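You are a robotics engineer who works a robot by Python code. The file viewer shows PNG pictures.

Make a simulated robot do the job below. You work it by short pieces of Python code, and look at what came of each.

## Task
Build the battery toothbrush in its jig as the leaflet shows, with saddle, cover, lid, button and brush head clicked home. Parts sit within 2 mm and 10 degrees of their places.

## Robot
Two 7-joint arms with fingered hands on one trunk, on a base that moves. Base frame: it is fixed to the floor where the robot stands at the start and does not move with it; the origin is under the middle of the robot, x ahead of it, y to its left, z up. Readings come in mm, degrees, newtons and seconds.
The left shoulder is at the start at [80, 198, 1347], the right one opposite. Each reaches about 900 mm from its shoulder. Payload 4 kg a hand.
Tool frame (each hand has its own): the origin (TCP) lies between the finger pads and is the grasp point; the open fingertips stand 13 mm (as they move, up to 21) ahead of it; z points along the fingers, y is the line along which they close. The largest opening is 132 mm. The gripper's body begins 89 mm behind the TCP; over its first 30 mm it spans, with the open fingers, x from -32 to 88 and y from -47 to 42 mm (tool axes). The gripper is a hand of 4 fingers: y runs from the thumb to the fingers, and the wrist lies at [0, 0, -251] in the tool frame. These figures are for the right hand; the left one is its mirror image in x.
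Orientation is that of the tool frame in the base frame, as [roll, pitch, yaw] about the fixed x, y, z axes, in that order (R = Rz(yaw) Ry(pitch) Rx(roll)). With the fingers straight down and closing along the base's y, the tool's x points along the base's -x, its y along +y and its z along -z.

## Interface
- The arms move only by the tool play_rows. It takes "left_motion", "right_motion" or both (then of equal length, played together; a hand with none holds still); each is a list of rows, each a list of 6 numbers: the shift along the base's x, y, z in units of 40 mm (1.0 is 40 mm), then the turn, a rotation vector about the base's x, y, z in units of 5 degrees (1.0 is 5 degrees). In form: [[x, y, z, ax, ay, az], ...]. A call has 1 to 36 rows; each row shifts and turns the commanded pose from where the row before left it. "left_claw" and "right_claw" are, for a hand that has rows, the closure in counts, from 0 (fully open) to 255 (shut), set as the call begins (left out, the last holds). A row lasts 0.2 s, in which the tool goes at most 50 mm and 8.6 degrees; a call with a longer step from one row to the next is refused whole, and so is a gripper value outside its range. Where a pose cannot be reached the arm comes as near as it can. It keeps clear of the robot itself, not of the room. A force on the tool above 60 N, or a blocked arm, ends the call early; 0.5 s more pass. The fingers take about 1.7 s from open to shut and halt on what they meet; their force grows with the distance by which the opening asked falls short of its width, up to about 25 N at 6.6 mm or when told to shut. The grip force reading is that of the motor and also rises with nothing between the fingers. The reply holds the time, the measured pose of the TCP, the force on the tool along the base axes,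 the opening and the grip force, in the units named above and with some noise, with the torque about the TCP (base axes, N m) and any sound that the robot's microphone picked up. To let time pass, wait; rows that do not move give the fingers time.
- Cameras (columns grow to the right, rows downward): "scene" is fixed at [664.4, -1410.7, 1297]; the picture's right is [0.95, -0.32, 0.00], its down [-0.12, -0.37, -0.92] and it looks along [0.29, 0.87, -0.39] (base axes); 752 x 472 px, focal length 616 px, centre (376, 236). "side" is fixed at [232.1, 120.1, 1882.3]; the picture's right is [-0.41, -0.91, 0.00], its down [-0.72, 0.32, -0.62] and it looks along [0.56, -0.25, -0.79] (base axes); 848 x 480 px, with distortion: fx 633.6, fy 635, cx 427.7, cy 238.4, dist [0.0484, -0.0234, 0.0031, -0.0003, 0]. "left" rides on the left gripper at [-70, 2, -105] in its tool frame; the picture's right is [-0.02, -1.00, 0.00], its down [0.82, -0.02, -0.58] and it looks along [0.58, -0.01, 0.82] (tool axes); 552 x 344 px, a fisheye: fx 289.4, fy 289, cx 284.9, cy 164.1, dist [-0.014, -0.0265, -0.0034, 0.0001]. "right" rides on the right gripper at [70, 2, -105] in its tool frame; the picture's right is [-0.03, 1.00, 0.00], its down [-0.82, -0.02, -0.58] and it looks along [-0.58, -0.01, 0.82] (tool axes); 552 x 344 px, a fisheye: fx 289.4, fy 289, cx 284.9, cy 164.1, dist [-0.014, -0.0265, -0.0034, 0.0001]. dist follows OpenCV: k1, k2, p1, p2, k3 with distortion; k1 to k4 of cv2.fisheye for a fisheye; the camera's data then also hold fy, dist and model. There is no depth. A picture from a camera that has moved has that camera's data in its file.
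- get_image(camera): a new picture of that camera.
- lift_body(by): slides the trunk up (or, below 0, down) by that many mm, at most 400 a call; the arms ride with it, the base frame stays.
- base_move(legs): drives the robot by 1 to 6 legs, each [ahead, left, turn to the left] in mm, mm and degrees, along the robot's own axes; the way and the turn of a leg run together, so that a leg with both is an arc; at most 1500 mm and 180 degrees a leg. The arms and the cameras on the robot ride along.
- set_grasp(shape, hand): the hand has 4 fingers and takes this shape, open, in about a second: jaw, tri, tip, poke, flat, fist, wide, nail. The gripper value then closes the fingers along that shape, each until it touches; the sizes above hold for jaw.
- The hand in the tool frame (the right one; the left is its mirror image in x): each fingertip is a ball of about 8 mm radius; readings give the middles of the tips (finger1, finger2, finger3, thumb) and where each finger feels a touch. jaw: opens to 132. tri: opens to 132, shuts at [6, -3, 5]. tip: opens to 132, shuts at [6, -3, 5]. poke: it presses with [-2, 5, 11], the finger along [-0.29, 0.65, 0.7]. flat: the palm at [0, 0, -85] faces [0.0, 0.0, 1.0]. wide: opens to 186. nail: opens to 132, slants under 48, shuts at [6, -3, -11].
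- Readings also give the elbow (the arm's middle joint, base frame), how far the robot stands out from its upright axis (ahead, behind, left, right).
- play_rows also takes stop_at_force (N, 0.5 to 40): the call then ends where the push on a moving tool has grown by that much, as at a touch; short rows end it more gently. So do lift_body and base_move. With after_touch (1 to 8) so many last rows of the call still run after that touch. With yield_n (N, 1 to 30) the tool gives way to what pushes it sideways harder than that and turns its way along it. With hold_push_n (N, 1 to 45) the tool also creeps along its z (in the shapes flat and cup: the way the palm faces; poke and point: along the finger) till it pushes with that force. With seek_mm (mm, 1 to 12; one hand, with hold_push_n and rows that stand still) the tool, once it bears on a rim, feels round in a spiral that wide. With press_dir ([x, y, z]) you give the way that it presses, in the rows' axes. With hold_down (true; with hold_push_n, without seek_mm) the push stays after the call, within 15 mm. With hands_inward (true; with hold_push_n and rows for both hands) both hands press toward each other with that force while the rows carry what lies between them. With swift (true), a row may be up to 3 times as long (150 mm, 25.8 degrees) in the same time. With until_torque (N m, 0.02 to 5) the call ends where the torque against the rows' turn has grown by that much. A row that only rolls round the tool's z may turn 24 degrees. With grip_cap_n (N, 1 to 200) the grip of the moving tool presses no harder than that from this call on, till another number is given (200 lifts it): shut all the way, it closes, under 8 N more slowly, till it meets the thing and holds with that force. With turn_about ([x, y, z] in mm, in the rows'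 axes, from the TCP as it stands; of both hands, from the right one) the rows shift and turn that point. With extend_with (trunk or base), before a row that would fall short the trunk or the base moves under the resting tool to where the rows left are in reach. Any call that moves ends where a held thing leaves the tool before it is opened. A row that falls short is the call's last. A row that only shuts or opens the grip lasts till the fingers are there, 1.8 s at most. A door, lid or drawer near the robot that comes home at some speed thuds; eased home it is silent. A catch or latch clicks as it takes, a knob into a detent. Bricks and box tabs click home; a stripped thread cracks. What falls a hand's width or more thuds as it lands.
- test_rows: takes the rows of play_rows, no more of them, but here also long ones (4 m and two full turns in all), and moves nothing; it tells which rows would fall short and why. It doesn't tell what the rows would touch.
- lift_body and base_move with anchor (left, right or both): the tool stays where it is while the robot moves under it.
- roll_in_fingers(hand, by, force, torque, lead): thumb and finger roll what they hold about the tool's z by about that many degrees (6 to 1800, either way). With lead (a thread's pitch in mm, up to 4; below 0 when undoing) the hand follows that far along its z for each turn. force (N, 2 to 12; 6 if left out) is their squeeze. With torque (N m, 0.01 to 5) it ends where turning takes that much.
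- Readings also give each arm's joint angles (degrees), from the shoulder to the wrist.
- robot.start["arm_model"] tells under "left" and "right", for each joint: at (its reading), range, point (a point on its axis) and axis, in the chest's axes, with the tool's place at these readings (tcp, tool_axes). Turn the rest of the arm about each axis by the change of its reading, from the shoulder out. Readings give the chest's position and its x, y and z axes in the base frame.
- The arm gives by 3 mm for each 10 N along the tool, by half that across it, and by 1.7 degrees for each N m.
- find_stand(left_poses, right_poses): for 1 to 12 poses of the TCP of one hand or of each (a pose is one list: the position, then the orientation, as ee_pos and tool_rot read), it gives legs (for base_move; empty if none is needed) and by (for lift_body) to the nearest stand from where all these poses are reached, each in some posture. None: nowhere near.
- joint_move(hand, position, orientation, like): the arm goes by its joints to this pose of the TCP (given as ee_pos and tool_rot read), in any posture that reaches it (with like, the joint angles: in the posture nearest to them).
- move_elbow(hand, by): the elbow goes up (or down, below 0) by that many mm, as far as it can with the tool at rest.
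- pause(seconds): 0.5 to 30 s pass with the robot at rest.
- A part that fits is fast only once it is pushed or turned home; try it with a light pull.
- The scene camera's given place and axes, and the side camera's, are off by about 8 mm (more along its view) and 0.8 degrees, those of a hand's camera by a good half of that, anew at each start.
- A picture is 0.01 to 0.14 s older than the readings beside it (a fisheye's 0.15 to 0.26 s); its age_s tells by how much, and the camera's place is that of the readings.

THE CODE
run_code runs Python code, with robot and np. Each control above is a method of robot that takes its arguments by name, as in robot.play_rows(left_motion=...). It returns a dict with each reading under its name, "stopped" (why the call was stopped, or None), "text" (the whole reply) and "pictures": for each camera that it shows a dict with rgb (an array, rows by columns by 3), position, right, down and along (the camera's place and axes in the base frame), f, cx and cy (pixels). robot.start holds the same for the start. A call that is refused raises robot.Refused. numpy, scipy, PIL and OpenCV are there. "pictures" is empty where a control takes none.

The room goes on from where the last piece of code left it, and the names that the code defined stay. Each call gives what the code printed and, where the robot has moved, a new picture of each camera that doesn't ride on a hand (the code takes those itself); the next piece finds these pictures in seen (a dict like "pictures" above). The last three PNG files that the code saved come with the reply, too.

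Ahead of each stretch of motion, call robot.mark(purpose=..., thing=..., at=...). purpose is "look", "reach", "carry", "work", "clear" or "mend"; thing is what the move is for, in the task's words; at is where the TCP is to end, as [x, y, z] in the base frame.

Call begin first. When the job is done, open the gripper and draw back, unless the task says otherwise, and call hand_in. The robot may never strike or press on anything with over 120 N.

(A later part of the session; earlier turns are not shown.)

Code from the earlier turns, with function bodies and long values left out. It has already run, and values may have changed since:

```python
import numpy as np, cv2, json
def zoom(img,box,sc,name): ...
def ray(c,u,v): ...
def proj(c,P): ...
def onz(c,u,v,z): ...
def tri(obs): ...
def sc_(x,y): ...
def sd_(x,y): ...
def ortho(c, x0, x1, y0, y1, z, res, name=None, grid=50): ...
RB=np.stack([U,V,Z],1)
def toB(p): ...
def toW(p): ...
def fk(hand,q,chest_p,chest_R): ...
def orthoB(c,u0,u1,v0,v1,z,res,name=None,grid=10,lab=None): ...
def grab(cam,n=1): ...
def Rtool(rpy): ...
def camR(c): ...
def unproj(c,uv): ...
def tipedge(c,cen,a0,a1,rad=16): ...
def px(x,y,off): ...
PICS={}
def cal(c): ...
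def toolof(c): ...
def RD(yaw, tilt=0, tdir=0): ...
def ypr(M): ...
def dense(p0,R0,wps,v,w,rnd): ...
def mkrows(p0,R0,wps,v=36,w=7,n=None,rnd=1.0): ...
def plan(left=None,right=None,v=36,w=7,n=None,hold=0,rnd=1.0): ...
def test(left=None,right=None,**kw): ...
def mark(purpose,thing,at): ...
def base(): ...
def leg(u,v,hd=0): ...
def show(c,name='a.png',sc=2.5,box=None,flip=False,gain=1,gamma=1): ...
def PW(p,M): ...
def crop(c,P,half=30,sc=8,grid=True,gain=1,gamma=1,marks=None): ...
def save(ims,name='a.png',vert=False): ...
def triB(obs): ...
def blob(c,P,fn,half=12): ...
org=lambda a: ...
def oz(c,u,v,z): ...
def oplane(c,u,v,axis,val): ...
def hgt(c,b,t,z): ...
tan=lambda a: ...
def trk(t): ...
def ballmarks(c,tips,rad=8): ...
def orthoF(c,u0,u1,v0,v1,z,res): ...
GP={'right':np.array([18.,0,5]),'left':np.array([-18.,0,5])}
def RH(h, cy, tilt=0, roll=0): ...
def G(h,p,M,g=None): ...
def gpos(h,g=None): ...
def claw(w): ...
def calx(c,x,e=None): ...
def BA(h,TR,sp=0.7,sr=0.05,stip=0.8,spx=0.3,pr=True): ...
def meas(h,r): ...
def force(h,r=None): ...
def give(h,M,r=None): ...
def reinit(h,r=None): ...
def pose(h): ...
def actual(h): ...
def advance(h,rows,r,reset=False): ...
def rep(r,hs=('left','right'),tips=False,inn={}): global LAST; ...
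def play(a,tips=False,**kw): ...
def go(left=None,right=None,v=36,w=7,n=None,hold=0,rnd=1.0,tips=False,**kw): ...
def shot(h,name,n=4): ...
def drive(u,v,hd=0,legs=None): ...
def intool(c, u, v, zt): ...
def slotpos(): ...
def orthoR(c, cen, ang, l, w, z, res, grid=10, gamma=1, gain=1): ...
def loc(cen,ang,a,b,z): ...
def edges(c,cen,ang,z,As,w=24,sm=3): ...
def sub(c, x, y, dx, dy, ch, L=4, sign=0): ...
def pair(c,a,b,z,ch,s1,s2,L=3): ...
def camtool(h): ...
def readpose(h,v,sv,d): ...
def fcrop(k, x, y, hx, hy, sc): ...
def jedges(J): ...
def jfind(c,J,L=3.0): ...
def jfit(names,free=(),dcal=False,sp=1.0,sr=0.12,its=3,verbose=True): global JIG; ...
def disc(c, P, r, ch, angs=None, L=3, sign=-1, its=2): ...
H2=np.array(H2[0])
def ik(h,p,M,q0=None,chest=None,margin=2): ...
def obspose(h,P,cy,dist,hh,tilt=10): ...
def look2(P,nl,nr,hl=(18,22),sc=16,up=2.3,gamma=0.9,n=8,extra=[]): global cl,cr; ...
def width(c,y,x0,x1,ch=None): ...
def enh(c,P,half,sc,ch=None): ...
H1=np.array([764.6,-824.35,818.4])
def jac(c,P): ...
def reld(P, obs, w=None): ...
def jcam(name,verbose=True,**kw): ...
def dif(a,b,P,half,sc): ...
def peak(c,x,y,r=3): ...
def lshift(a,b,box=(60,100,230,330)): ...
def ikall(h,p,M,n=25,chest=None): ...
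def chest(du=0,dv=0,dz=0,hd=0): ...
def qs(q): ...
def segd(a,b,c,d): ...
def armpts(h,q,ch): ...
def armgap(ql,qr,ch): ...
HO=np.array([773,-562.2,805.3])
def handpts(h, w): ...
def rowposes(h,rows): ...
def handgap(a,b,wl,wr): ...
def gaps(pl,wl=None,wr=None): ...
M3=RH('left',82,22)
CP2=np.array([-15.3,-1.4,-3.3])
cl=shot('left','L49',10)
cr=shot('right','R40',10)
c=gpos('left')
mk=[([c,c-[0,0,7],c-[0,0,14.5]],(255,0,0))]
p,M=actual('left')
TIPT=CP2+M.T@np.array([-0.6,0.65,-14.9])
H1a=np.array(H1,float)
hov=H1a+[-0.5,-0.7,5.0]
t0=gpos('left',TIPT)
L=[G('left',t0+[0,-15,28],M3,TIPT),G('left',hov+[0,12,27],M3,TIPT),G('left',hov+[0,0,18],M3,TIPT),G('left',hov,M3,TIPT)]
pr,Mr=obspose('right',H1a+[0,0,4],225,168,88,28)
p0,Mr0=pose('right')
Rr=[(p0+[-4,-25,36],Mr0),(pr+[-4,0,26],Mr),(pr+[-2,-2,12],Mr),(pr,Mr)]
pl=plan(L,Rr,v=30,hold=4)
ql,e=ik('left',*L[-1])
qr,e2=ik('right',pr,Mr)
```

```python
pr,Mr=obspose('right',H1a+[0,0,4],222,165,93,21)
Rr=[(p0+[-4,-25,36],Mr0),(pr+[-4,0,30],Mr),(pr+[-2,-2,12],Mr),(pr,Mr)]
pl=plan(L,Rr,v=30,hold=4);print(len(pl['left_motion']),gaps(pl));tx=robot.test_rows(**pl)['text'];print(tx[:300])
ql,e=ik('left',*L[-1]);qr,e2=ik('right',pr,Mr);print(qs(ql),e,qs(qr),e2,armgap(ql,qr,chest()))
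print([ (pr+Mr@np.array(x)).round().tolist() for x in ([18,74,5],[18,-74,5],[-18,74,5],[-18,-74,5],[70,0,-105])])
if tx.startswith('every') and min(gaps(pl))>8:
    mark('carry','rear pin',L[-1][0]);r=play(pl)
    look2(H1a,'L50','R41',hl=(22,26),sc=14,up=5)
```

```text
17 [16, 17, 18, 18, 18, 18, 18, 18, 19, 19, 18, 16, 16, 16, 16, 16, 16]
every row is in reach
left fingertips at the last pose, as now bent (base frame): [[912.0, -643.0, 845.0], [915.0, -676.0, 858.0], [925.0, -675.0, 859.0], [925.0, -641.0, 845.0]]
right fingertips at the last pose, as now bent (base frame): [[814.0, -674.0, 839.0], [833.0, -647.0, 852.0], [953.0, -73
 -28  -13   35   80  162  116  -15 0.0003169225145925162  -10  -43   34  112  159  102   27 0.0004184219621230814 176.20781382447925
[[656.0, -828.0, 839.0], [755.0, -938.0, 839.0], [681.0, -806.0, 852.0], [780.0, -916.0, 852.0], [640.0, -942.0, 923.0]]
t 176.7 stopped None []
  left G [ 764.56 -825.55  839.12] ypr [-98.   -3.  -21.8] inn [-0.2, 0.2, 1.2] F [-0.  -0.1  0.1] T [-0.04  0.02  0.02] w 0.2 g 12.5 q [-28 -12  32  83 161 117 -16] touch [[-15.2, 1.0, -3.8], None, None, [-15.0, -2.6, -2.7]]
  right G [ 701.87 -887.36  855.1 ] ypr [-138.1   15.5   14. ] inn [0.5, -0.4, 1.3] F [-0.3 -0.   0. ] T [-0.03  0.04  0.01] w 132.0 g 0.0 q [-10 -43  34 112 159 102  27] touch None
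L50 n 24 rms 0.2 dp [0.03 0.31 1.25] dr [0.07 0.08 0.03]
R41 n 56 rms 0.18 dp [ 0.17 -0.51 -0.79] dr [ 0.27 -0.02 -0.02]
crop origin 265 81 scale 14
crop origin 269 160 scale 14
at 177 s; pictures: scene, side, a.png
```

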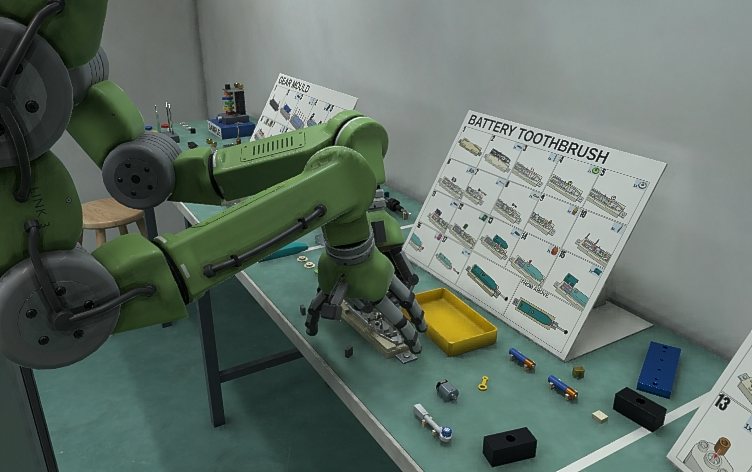

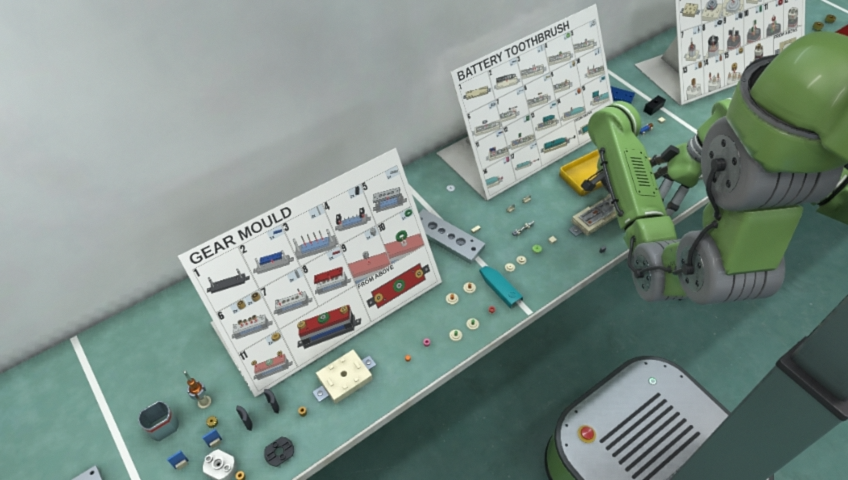

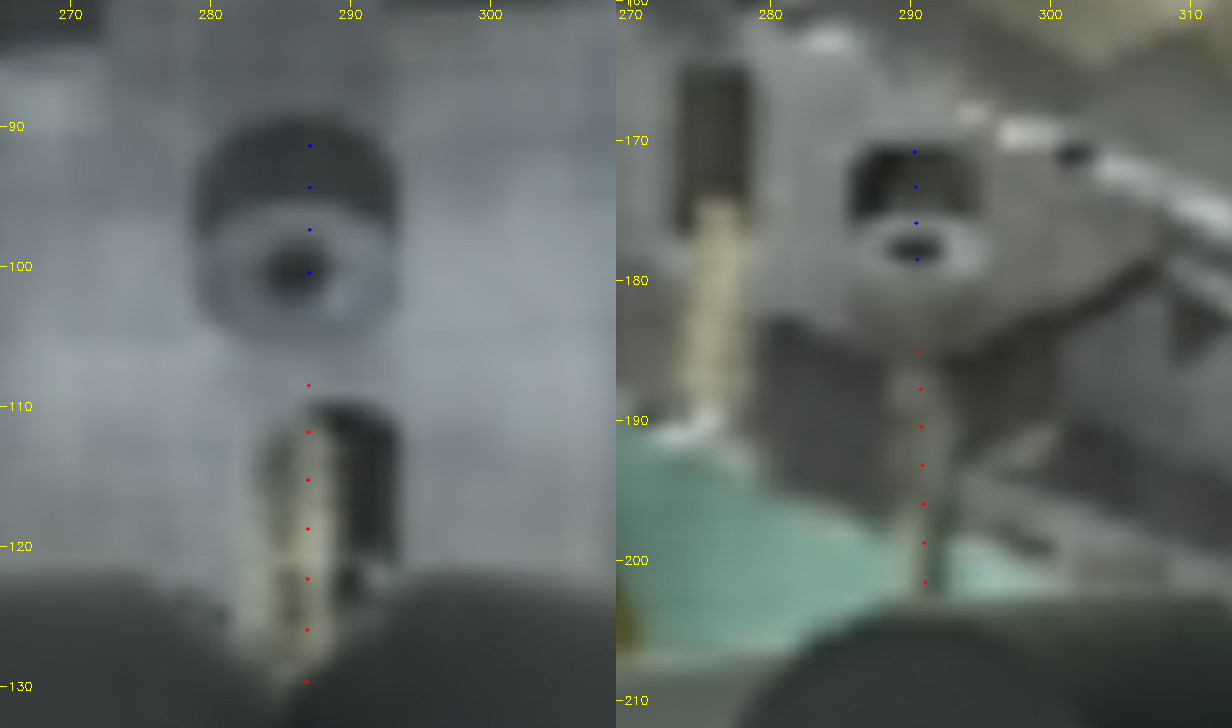

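```python
d,res=reld(H1a,[(cl,(286.2,100.4),(285.9,113.3)),(cr,(290.4,177.8),(290.7,186.8))]);print(d,res)
p,M=pose('left')
dd=np.array([-d[0],-d[1],0])*0.6
mark('work','rear pin',p+dd+[0,0,-11.5])
r=go([(p+dd+[0,0,-3],M),(p+dd+[0,0,-11.5],M)],n=7,hold=3,stop_at_force=3.5,rnd=0.3)
look2(H1a,'L51','R42',hl=(22,26),sc=14,up=5)
```

```text
[-0.27 -0.54  7.27] [ 0.25  0.18  0.4  -0.23]
t 178.4 stopped stopped in row 6 (left hand): the force on the tool changed by as much as was asked; the commanded pose now lies on the row's line, as far along as the tool got ["stopped in row 6 (left hand): the force on the tool changed by as much as was asked; the commanded pose now lies on the row's line, as far along as the tool got"]
  left G [ 764.43 -824.76  832.74] ypr [-98.1  -3.  -21.6] inn ([-0.3, 0.5, 5.1], 'reset') F [-0.2 -0.3  1.1] T [ 0.03 -0.03  0.01] w 0.2 g 12.0 q [-28 -11  32  82 162 116 -16] touch [[-15.2, 1.2, -2.9], None, None, [-14.7, -1.9, -3.5]]
L51 n 30 rms 0.19 dp [0.42 0.62 0.49] dr [ 0.01 -0.01  0.02]
R42 n 58 rms 0.26 dp [ 0.2  -0.49 -0.41] dr [0.18 0.12 0.01]
crop origin 264 95 scale 14
crop origin 268 161 scale 14
at 178 s; pictures: scene, side, a.png
```

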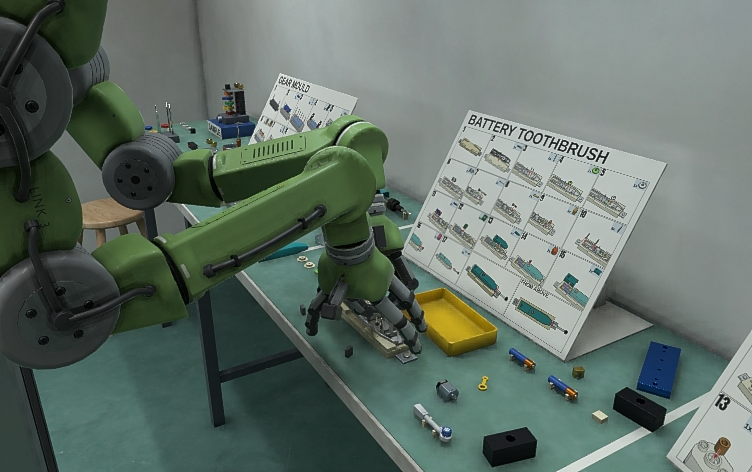

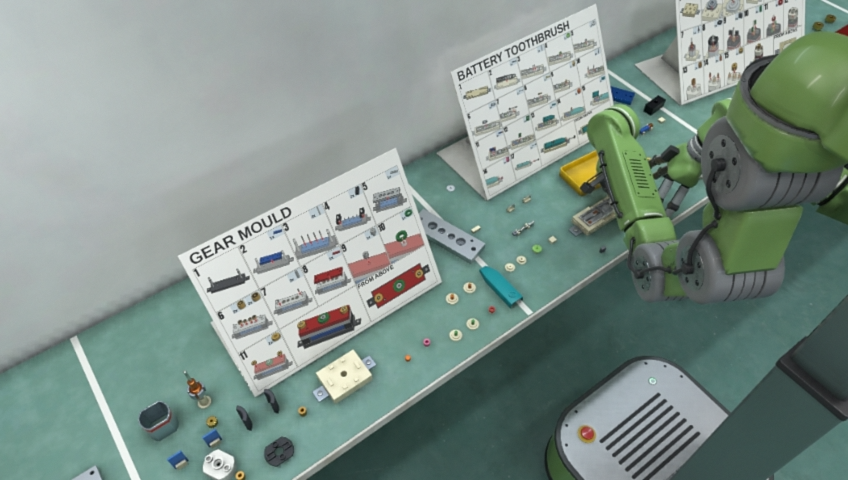

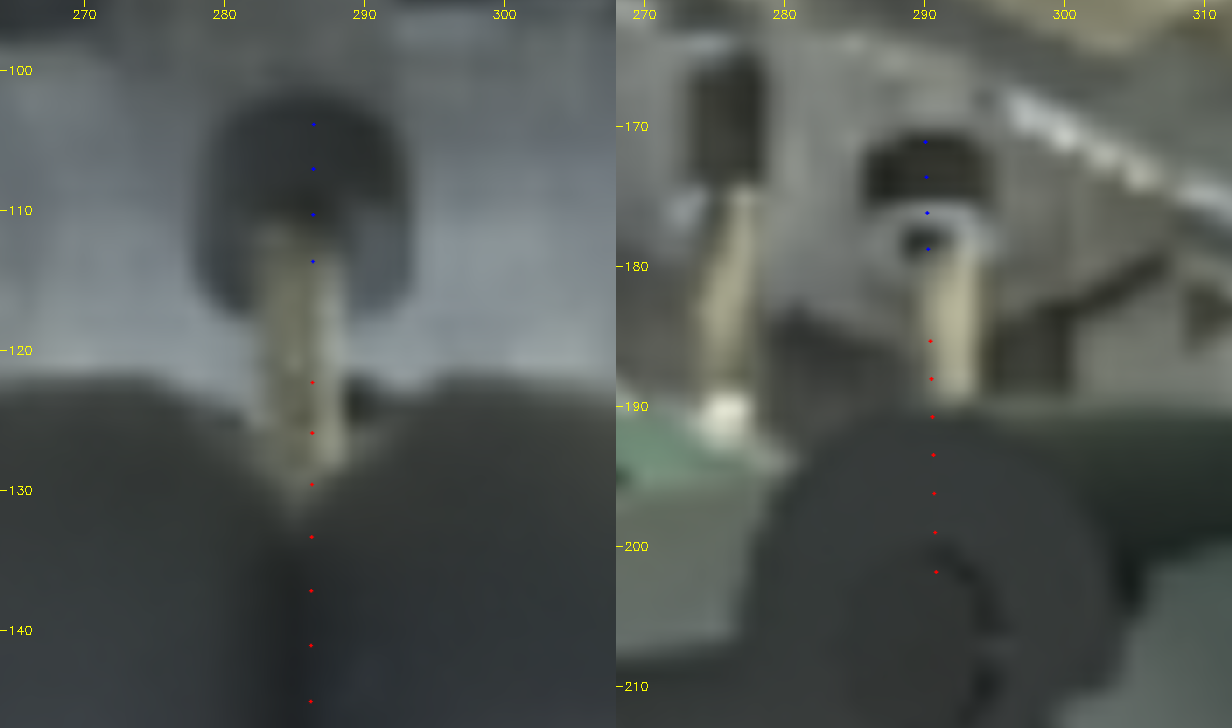

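```python
p,M=pose('left')
r=go([(p+[0.15,-1.3,0.15],M),(p+[0.15,-1.3,-4.5],M)],n=7,hold=3,stop_at_force=4,rnd=0.2)
look2(H1a,'L52','R43',hl=(22,26),sc=14,up=5)
```

```text
t 180.1 stopped stopped in row 6 (left hand): the force on the tool changed by as much as was asked; the commanded pose now lies on the row's line, as far along as the tool got ["stopped in row 6 (left hand): the force on the tool changed by as much as was asked; the commanded pose now lies on the row's line, as far along as the tool got"]
  left G [ 765.   -826.12  832.21] ypr [-98.   -3.1 -21.6] inn ([0.5, -0.2, 3.4], 'reset') F [-0.2  0.5  2.1] T [ 0.03 -0.02 -0.01] w 0.2 g 12.3 q [-28 -11  31  82 162 115 -15] touch [[-15.1, -0.1, -4.1], None, None, [-15.3, -1.8, -4.0]]
L52 n 29 rms 0.21 dp [ 0.26  0.17 -0.22] dr [-0.   -0.13 -0.12]
R43 n 60 rms 0.21 dp [ 0.08 -0.52 -0.58] dr [ 0.2   0.08 -0.03]
crop origin 263 94 scale 14
crop origin 269 161 scale 14
at 180 s; pictures: scene, side, a.png
```

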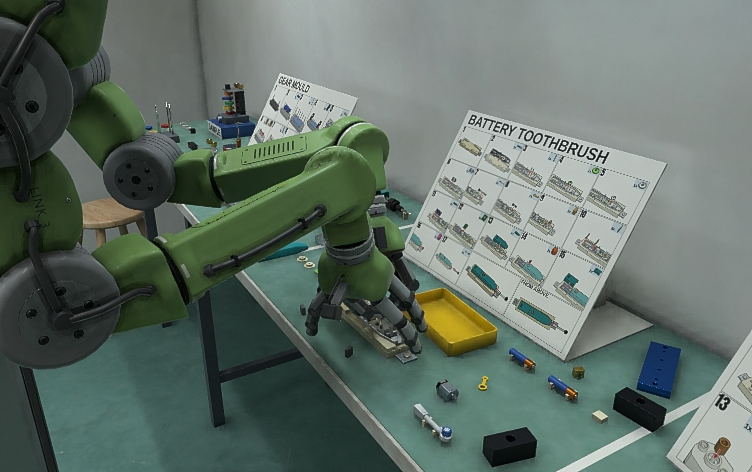

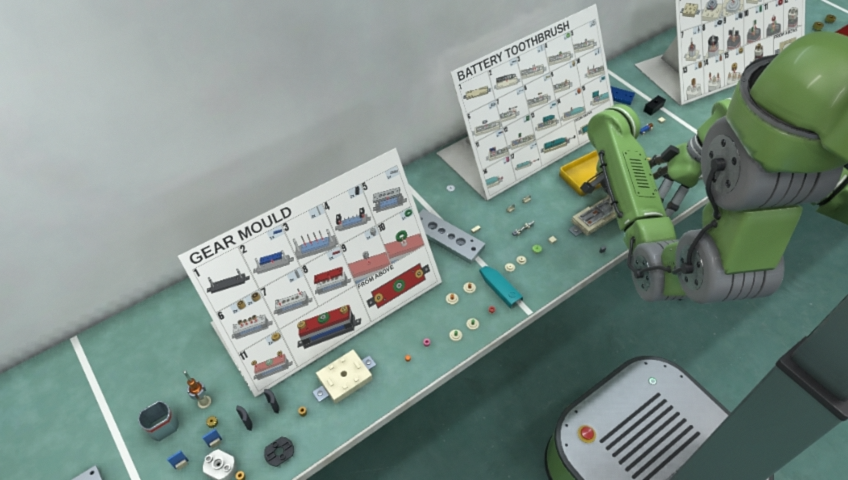

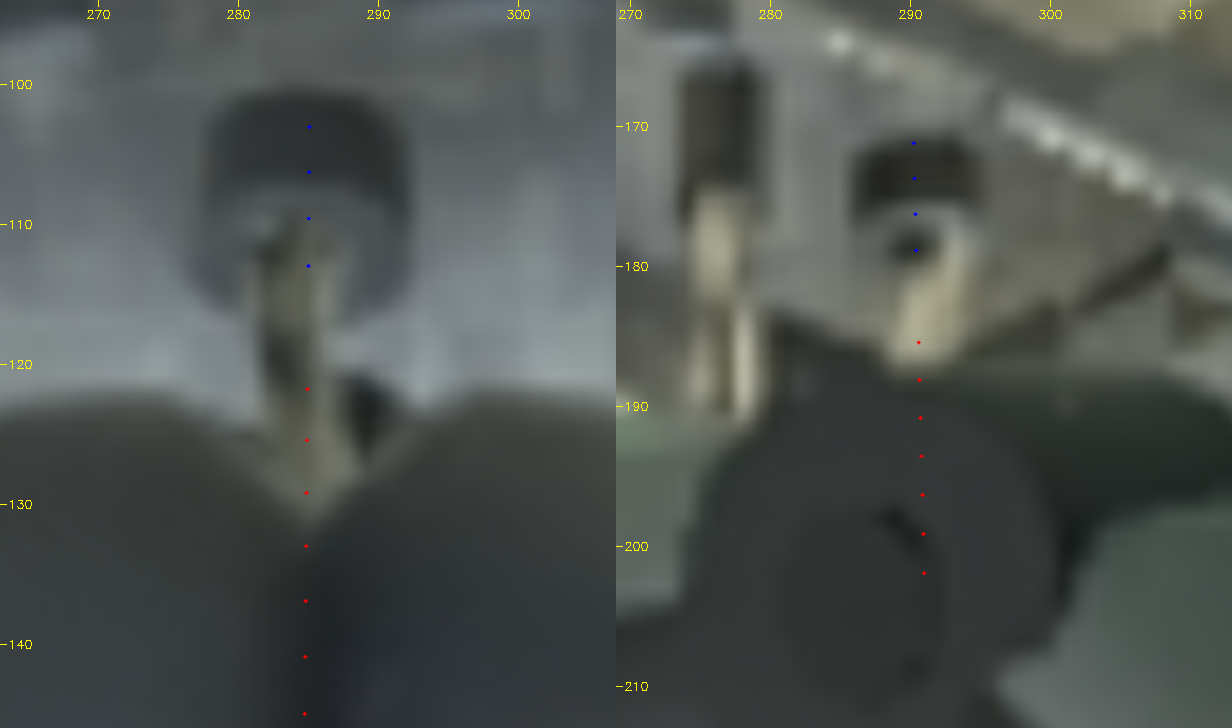

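```python
p,M=pose('left')
rows=[RB@np.array(x)/40 for x in ([-0.3,0.8,0],[-0.2,0.7,0],[0,0,0.9],[0,0,1.0],[0.35,-1.5,0])]
pl={'left_motion':[list(x)+[0,0,0] for x in rows]+[[0.]*6]*3}
r=play(pl)
look2(H1a,'L53','R44',hl=(22,26),sc=14,up=5)
```

```text
t 181.9 stopped None []
  left G [ 765.45 -826.51  833.84] ypr [-98.   -3.  -21.7] inn [1.1, -0.4, 0.6] F [-0.  -0.1  0. ] T [ 0.02 -0.    0.  ] w 0.2 g 11.9 q [-28 -11  32  82 162 116 -16] touch [[-15.6, -0.6, -4.2], None, None, [-14.7, -2.5, -3.4]]
L53 n 27 rms 0.25 dp [0.15 0.01 1.05] dr [-0.03 -0.03  0.01]
R44 n 62 rms 0.31 dp [ 0.25 -0.41 -0.38] dr [ 0.17  0.1  -0.01]
crop origin 262 88 scale 14
crop origin 269 161 scale 14
at 182 s; pictures: scene, side, a.png
```

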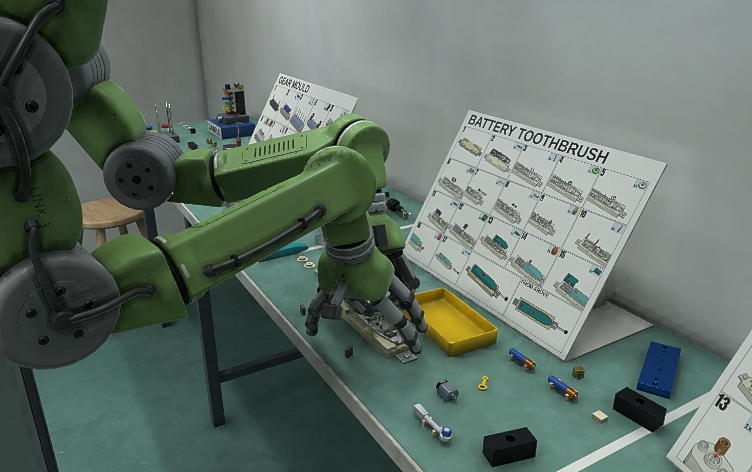

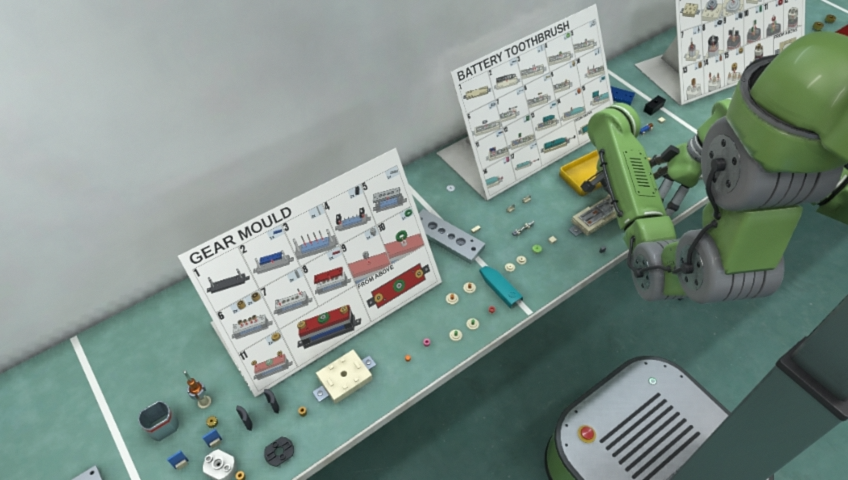

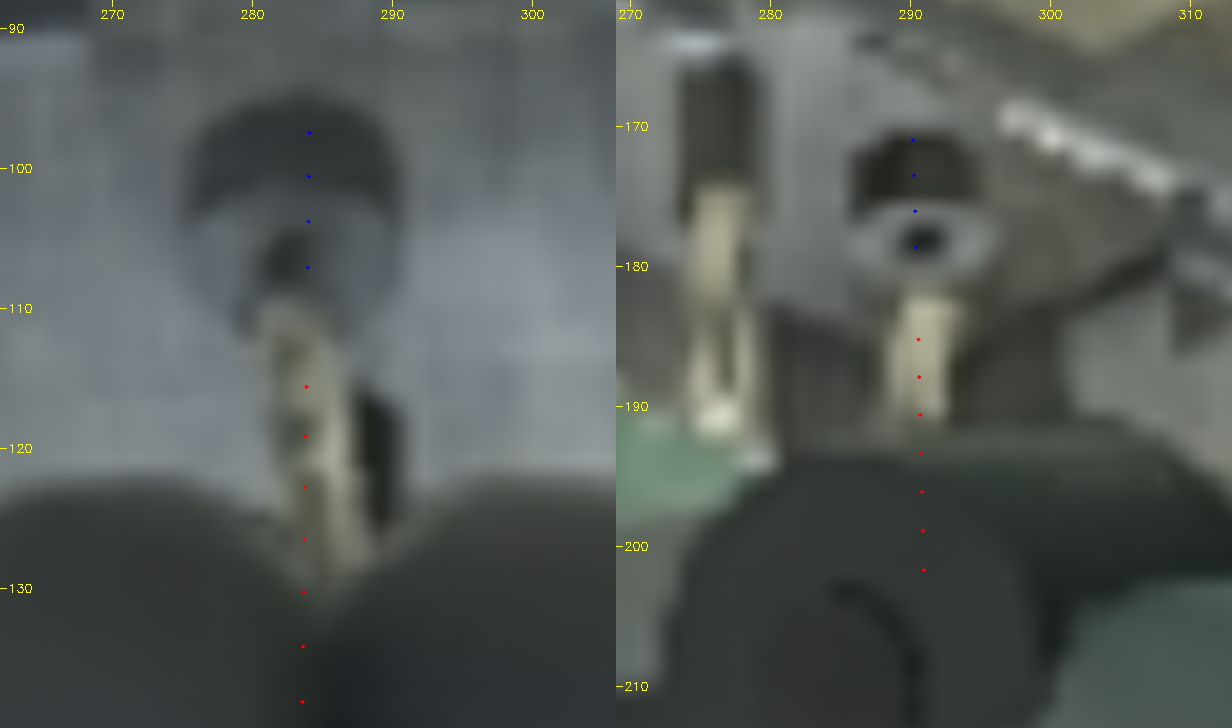

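```python
d,res=reld(H1a,[(cl,(283.0,106.7),(282.9,111.6)),(cr,(290.8,178.1),(291.3,183.0))]);print(d,res)
def steps(h,S,hold=3):
    return {h+'_motion':[list(RB@np.array(x[:3],float)/40)+(list(RB@np.array(x[3:],float)/5) if len(x)>3 else [0,0,0]) for x in S]+[[0.]*6]*hold}
S=[[0,-0.4,-1.2],[0,0,-1.0],[0,0,-0.8],[-0.3,0.1,-0.7],[-0.5,0.2,-0.6],[-0.5,0.2,-0.6],[0,0,-1],[0,0,-1],[0,0,-1]]
r=play(steps('left',S),stop_at_force=4.5)
look2(H1a,'L54','R45',hl=(22,26),sc=14,up=5)
```

```text
[0.09 0.54 3.45] [-0.08 -0.06 -0.13  0.08]
t 184.3 stopped stopped in row 9 (left hand): the force on the tool changed by as much as was asked; the commanded pose now lies on the row's line, as far along as the tool got ["stopped in row 9 (left hand): the force on the tool changed by as much as was asked; the commanded pose now lies on the row's line, as far along as the tool got"]
  left G [ 763.95 -826.51  828.09] ypr [-98.   -3.  -21.7] inn ([-0.2, -0.1, 2.1], 'reset') F [ 0.3  1.  -0.5] T [-0.03 -0.   -0.01] w 0.2 g 11.5 q [-28 -11  31  82 162 115 -15] touch [[-14.7, 0.1, -4.2], None, None, [-15.5, -2.2, -2.3]]
L54 n 30 rms 0.37 dp [-0.23  1.64  0.84] dr [-0.02 -0.18  0.01]
R45 n 58 rms 0.3 dp [ 0.44 -0.44 -0.28] dr [ 0.17  0.22 -0.01]
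crop origin 266 101 scale 14
crop origin 269 161 scale 14
at 184 s; pictures: scene, side, a.png
```

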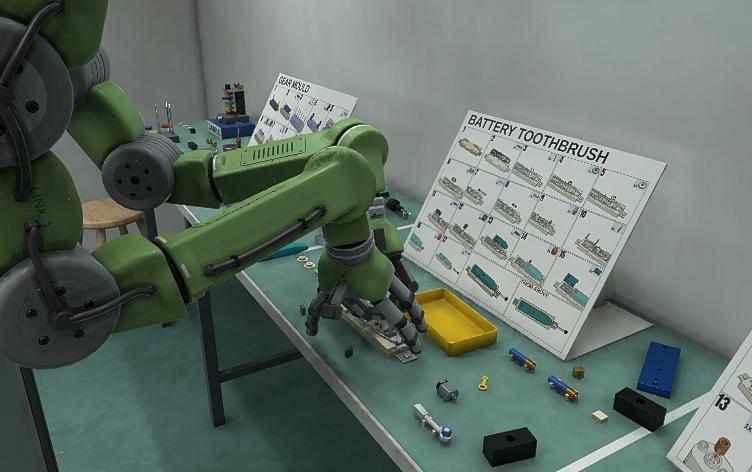

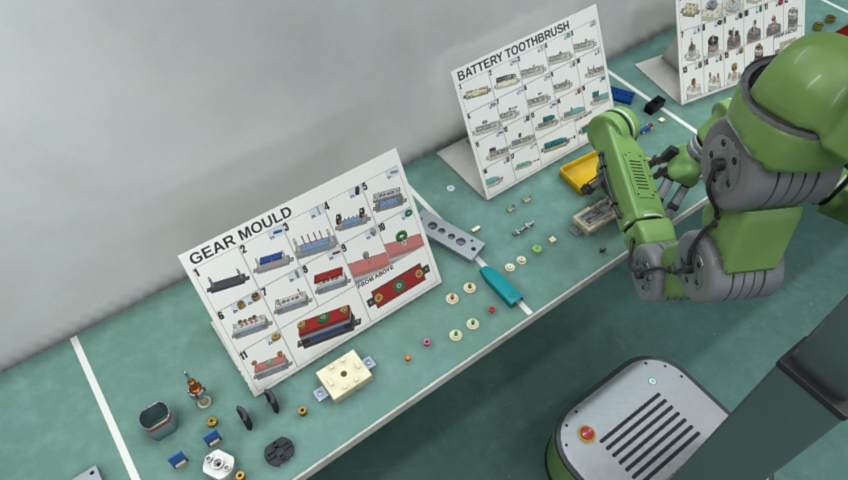

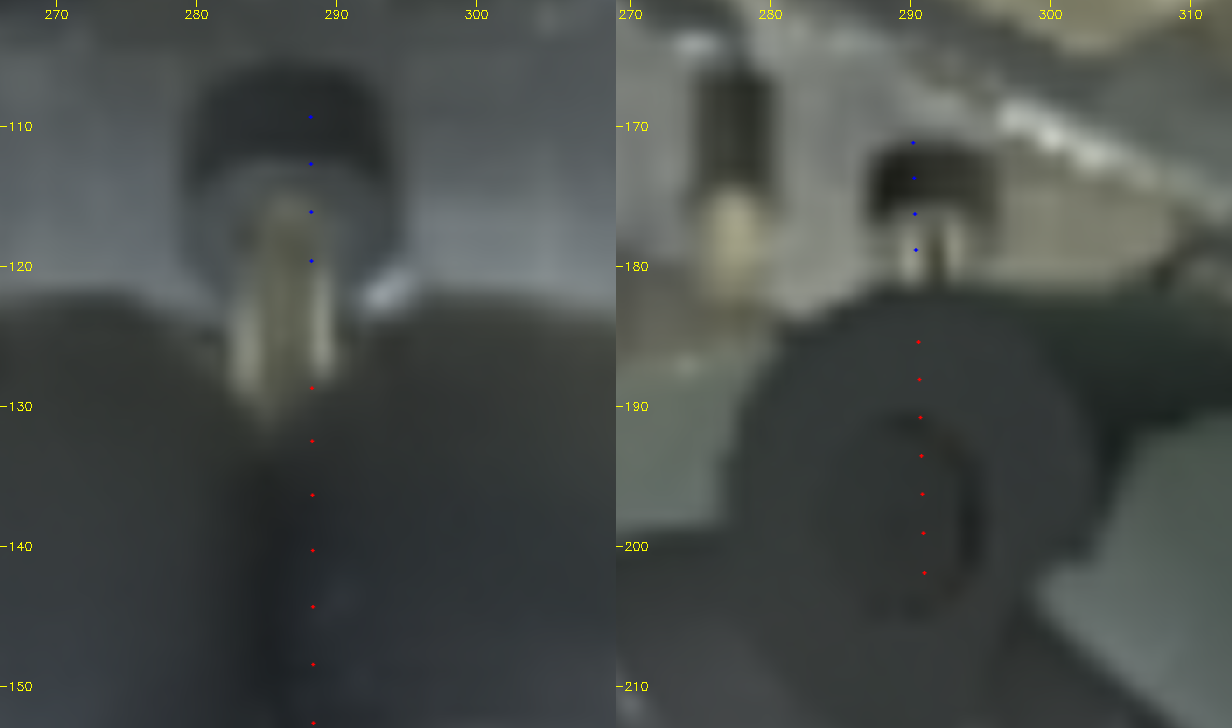

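```python
mark('work','rear pin',pose('left')[0]+[0,0,-3])
r=play(steps('left',[[0.2,0.2,-0.8],[0,0,-0.8],[0,0,-0.8],[0,0,-0.7],[0,0,-0.7],[0,0,-0.6]]),stop_at_force=9)
print(r['text'][:400]);print([k for k in r if 'sound' in k or 'heard' in k])
look2(H1a,'L55','R46',hl=(22,26),sc=14,up=5)
```

```text
t 186.3 stopped None []
  left G [ 764.38 -825.67  825.71] ypr [-98.   -3.  -21.7] inn [-1.2, -0.9, 1.9] F [1.1 1.7 6.9] T [ 0.1  -0.02 -0.03] w 0.2 g 12.4 q [-28 -11  31  82 163 114 -15] touch [[-15.0, 0.6, -3.7], None, None, [-14.8, -2.2, -3.4]]
time: 186.3
left_ee_pos: [917.8, -664.4, 829.8]
left_tool_rot: [-179.9, -21.9, -86.2]
left_ft_force: [1.0, 2.2, 6.7]
left_mean force: [0.75, 1.9, 6.89]
left_ft_torque: [0.1, 0.0, -0.03]
left_width: 0.2
left_grip_force: 12.4
left_shape: nail
left_fingertips: [[-17.6, 6.5, -10.8], [19.0, 5.5, -11.2], [18.2, -5.4, -11.0], [-19.2, -6.3, -10.9]]
left_touch: [[-15.0, 0.6, -3.7], -, -, [-14.8, -2.2, -3.4
[]
L55 n 26 rms 0.23 dp [-0.37  0.32  2.25] dr [-0.06 -0.13 -0.02]
R46 n 55 rms 0.22 dp [-0.13 -0.04 -0.15] dr [ 0.17  0.15 -0.08]
crop origin 266 102 scale 14
crop origin 268 160 scale 14
at 186 s; pictures: scene, side, a.png
```

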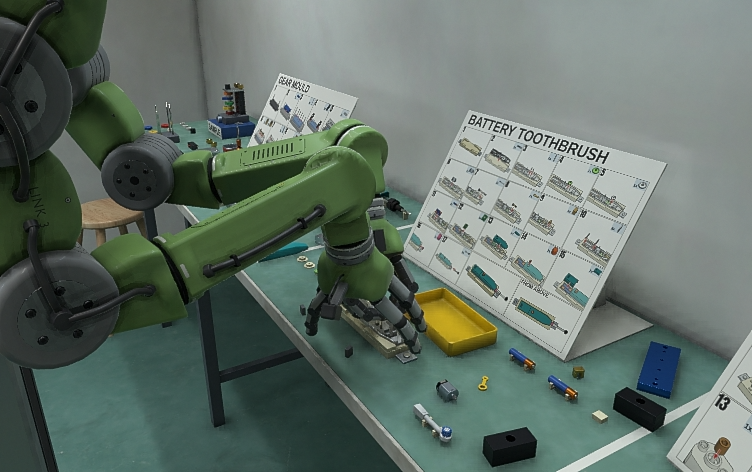

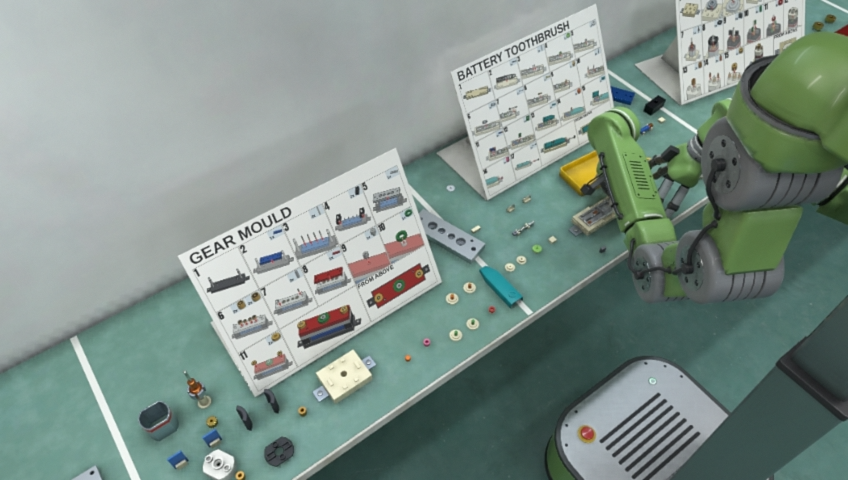

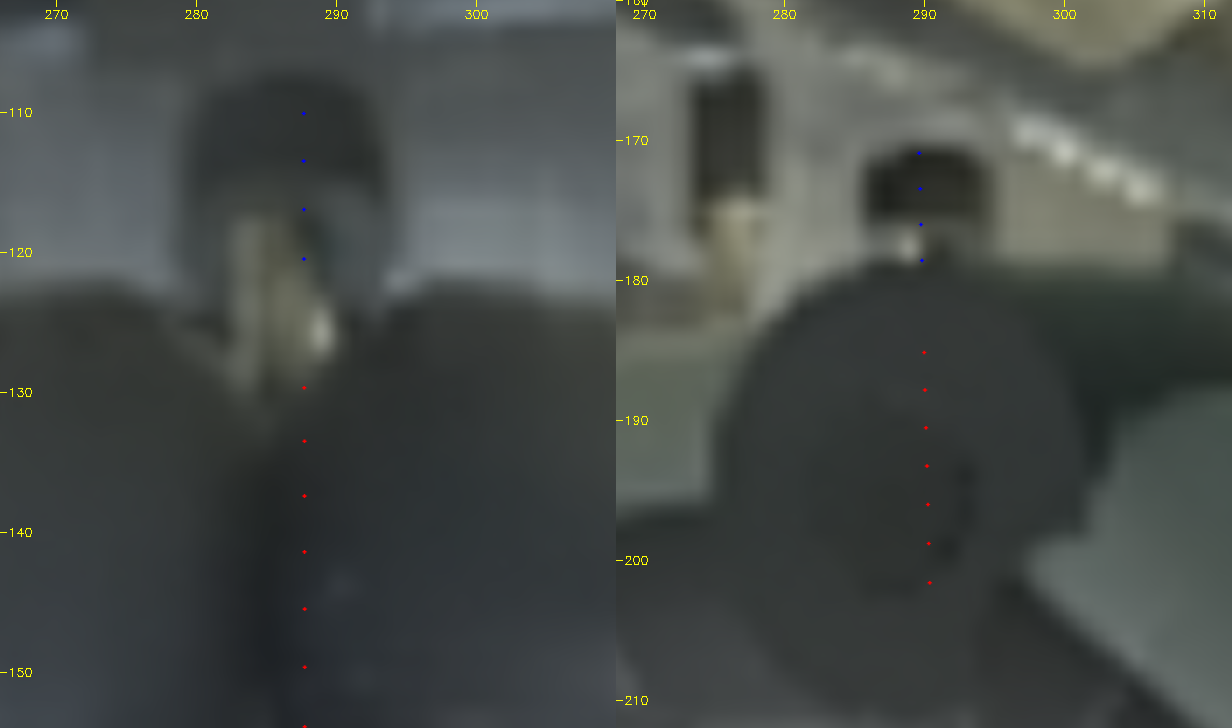

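```python
GG=np.array([773.8,-605.5,809])
save([crop(cal(PICS['R36']),GG,(24,22),14,gamma=0.9),crop(cal(PICS['L47']),GG,(24,22),14,gamma=0.9)],'a.png')
show(PICS['LF1'],'b.png',3);show(PICS['LF2'],'c.png',3)
```

```text
crop origin 204 115 scale 14
crop origin 274 158 scale 14
at 186 s; pictures: a.png, b.png, c.png
```

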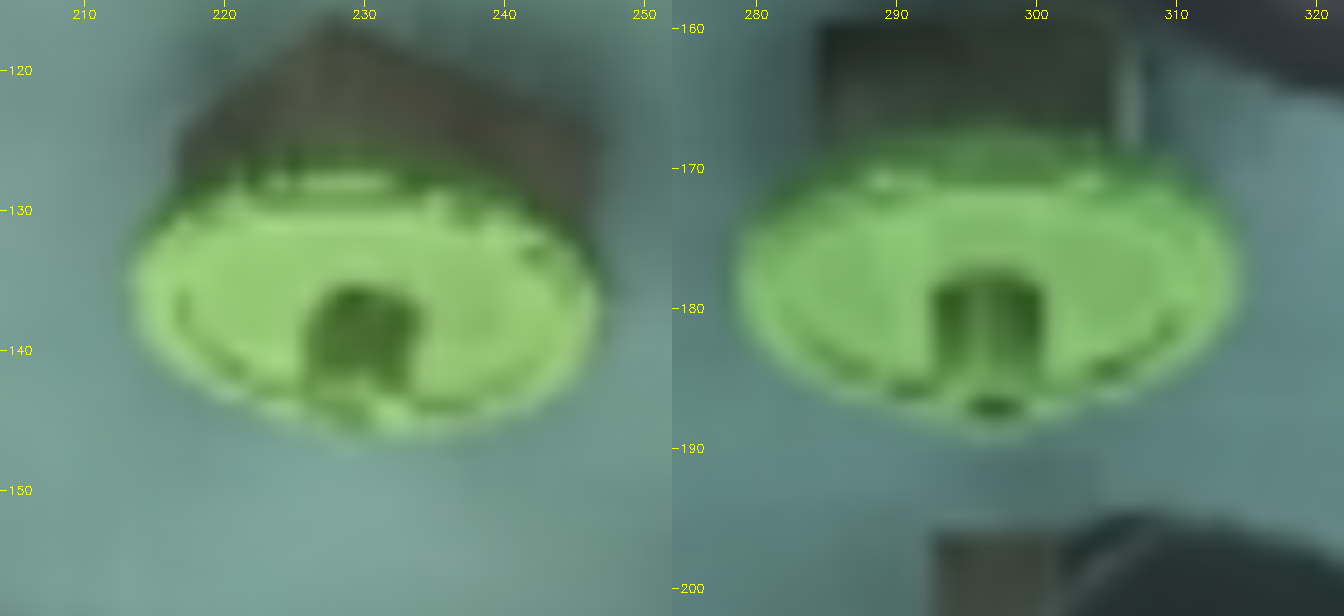

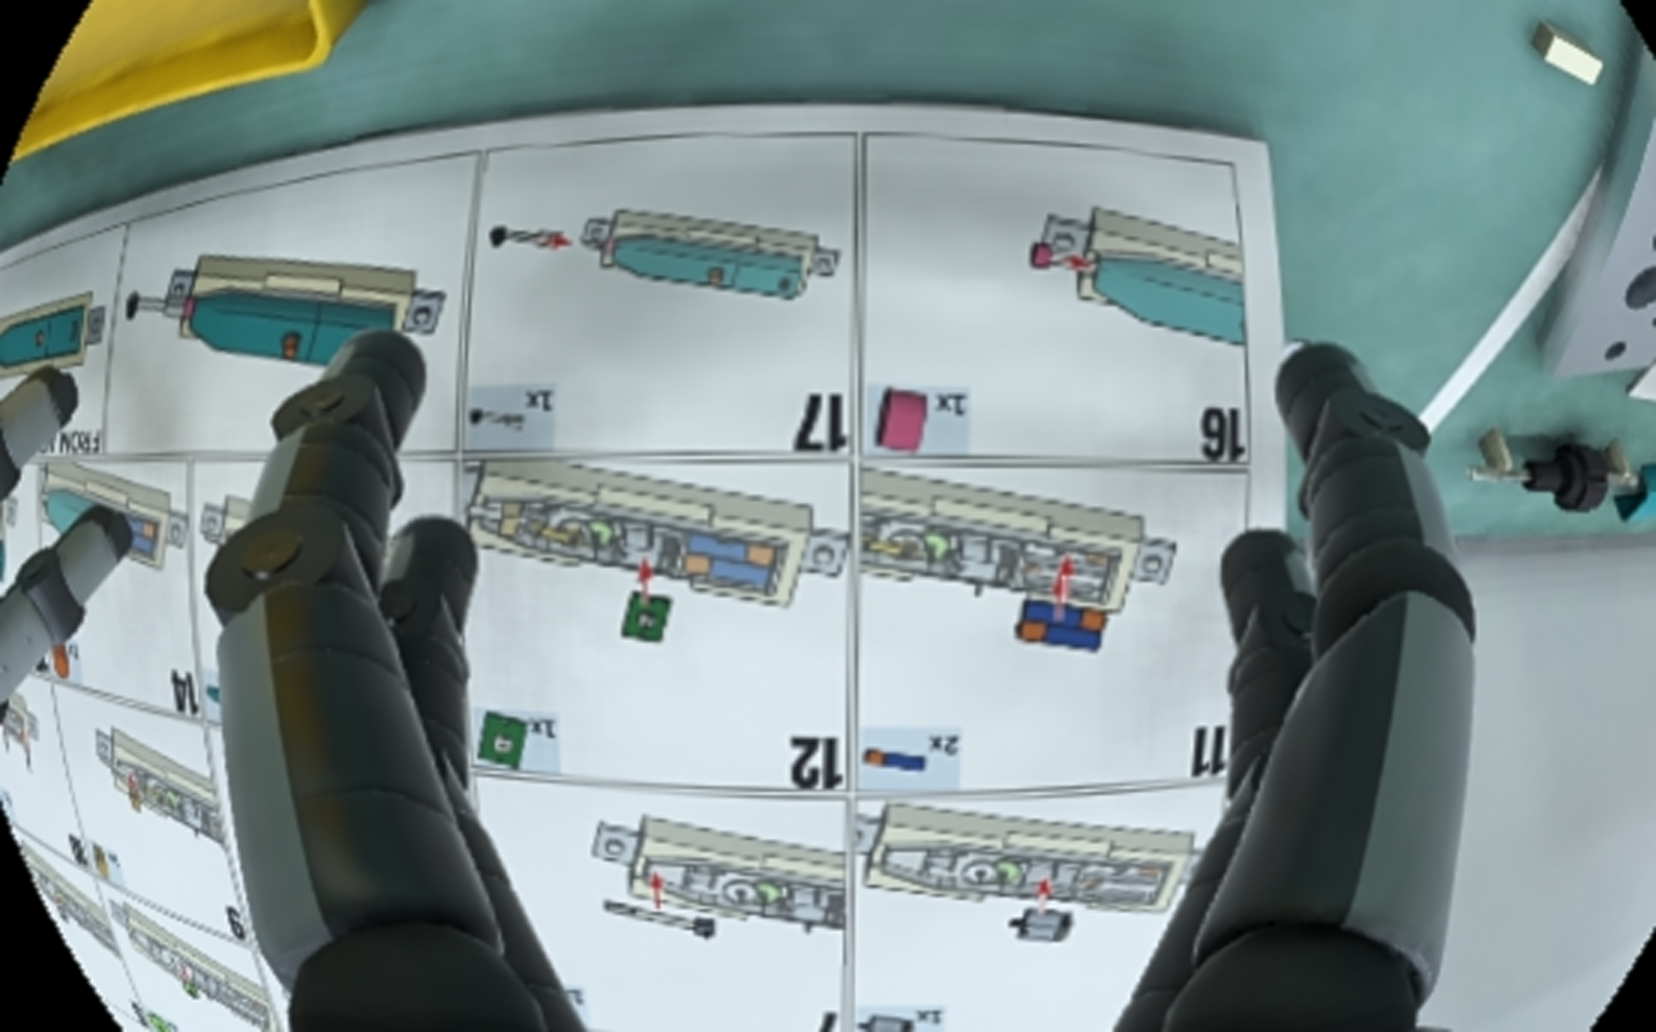

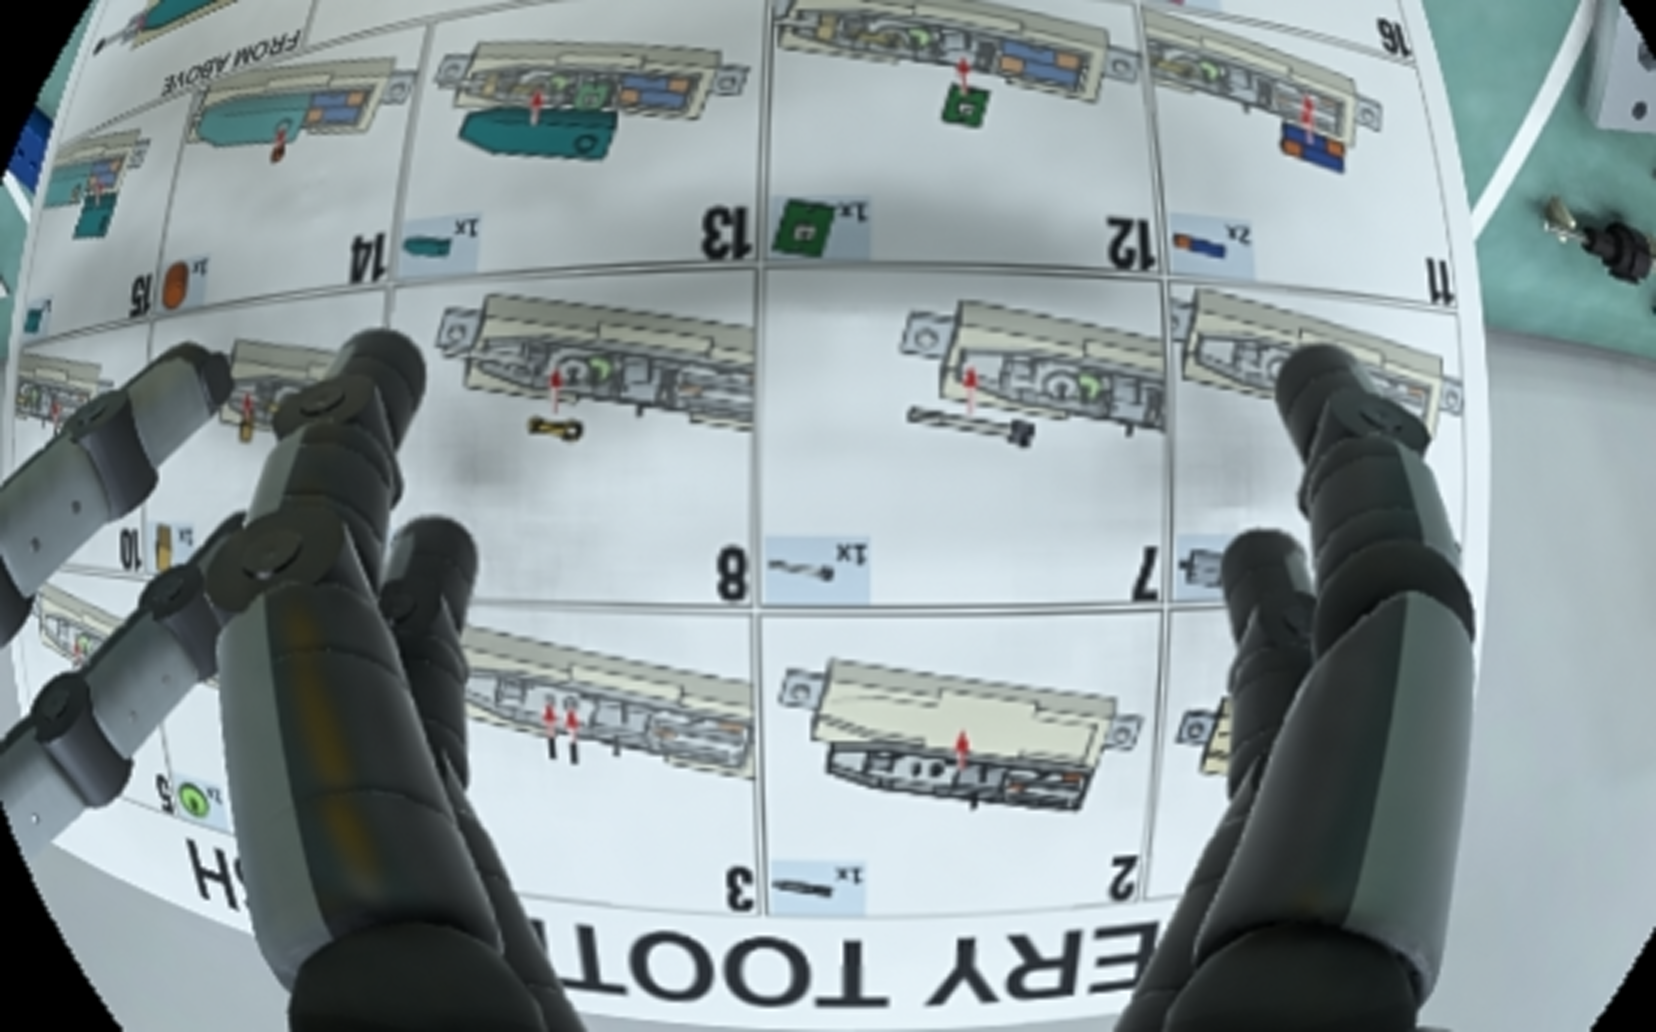

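```python
a=cal(PICS['R36']);b=cal(PICS['L47']);c3=cal(PICS['L43'])
print('bore top',triB([(a,229.6,144.3),(b,297,186.9),(c3,294.2,119.7)]))
print('rim top centre',triB([(a,230.2,136.3),(b,296.7,178),(c3,293,110.3)]))
print('pinion base',triB([(a,230,137.3),(b,296.6,179.3)]))
T,_=triB([(a,230.2,136.3),(b,296.7,178),(c3,293,110.3)])
print('rim near bottom', oplane(b,296.7,167.2,1,T[1]+9.6),oplane(b,296.7,170.6,1,T[1]+9.6), oplane(c3,293,105,1,T[1]+9.6),oplane(c3,293,107.5,1,T[1]+9.6))
print('dia',oz(b,278.7,178,T[2]),oz(b,314.7,178,T[2]))
print('holder by same pics',triB([(a,284.4,156.2),(b,287.3,123),(c3,287.4,90.3)]))
```

```text
bore top (array([ 773.37, -604.05,  813.9 ]), [0.18, 0.27, 0.42])
rim top centre (array([ 773.03, -604.21,  808.64]), [0.13, 0.32, 0.33])
pinion base (array([ 773.05, -604.29,  809.15]), [0.15, 0.15])
rim near bottom [ 773.89 -594.61  807.42] [ 773.86 -594.61  809.45] [ 773.54 -594.61  807.49] [ 773.55 -594.61  808.79]
dia [ 763.49 -602.48  808.64] [ 782.68 -604.7   808.64]
holder by same pics (array([ 773.02, -561.41,  806.19]), [0.28, 0.16, 0.4])
at 186 s; pictures: none, as the robot has not moved
```

```python
GGc=np.array([773.15,-604.2,807.4]);Mg=RH('left',88,12);GPg=np.array([-18,-0.7,-2.6])
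p,M=pose('left')
L=[(p+[0,0,8],M),(p+[0,6,30],M),G('left',GGc+[0,-25,45],Mg,GPg),G('left',GGc+[0,0,12],Mg,GPg)]
pl=plan(L,v=32,hold=3);pl['left_motion']=[[0.]*6]*1+pl['left_motion']
tx=robot.test_rows(**pl)['text'];print(tx[:100],gaps(pl,30))
if tx.startswith('every'):
    GP['left']=GPg
    mark('reach','green gear',L[-1][0]);r=play(pl,True,left_claw=claw(30))
    cl=shot('left','L56',8);shot('right','R47',10);cr=jcam('R47')
    mk=[([GGc+[0,0,1.6],GGc+[0,0,6.5]],(255,0,0))]
    mk2=[([H1a+[0,0,k] for k in (0,5,10,12,14)],(255,0,0)),([np.array(H2)+[0,0,k] for k in (0,5,9.5)],(0,0,255))]
    save([crop(cl,GGc+[0,0,4],(40,30),9,gamma=0.9,marks=mk),crop(cr,H1a+[0,-5,5],(30,22),12,gamma=0.9,marks=mk2)],'a.png')
```

```text
every row is in reach
left fingertips at the last pose, as now bent (base frame): [[875.0, -429.0, 8 [7, 9, 15, 17, 31, 48, 70, 95, 119, 140, 154, 158, 158, 158, 158]
t 191.6 stopped None []
  left G [ 772.42 -603.77  821.1 ] ypr [-92.2  -0.5 -12.2] inn [-1.1, 0.6, 2.4] F [-0.2 -0.  -0.2] T [ 0.01  0.01 -0.01] w 30.2 g 0.0 q [  1 -23  39  85 147 128 -47] touch None
   tips [[-17.9, 23.3, -10.6], [17.6, 22.5, -11.5], [17.6, -23.2, -10.7], [-19.1, -23.1, -11.4]]
R47 n 61 rms 0.14 dp [ 0.   -0.16 -0.04] dr [ 0.15  0.17 -0.02]
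crop origin 247 89 scale 9
crop origin 254 161 scale 12
at 192 s; pictures: scene, side, a.png
```

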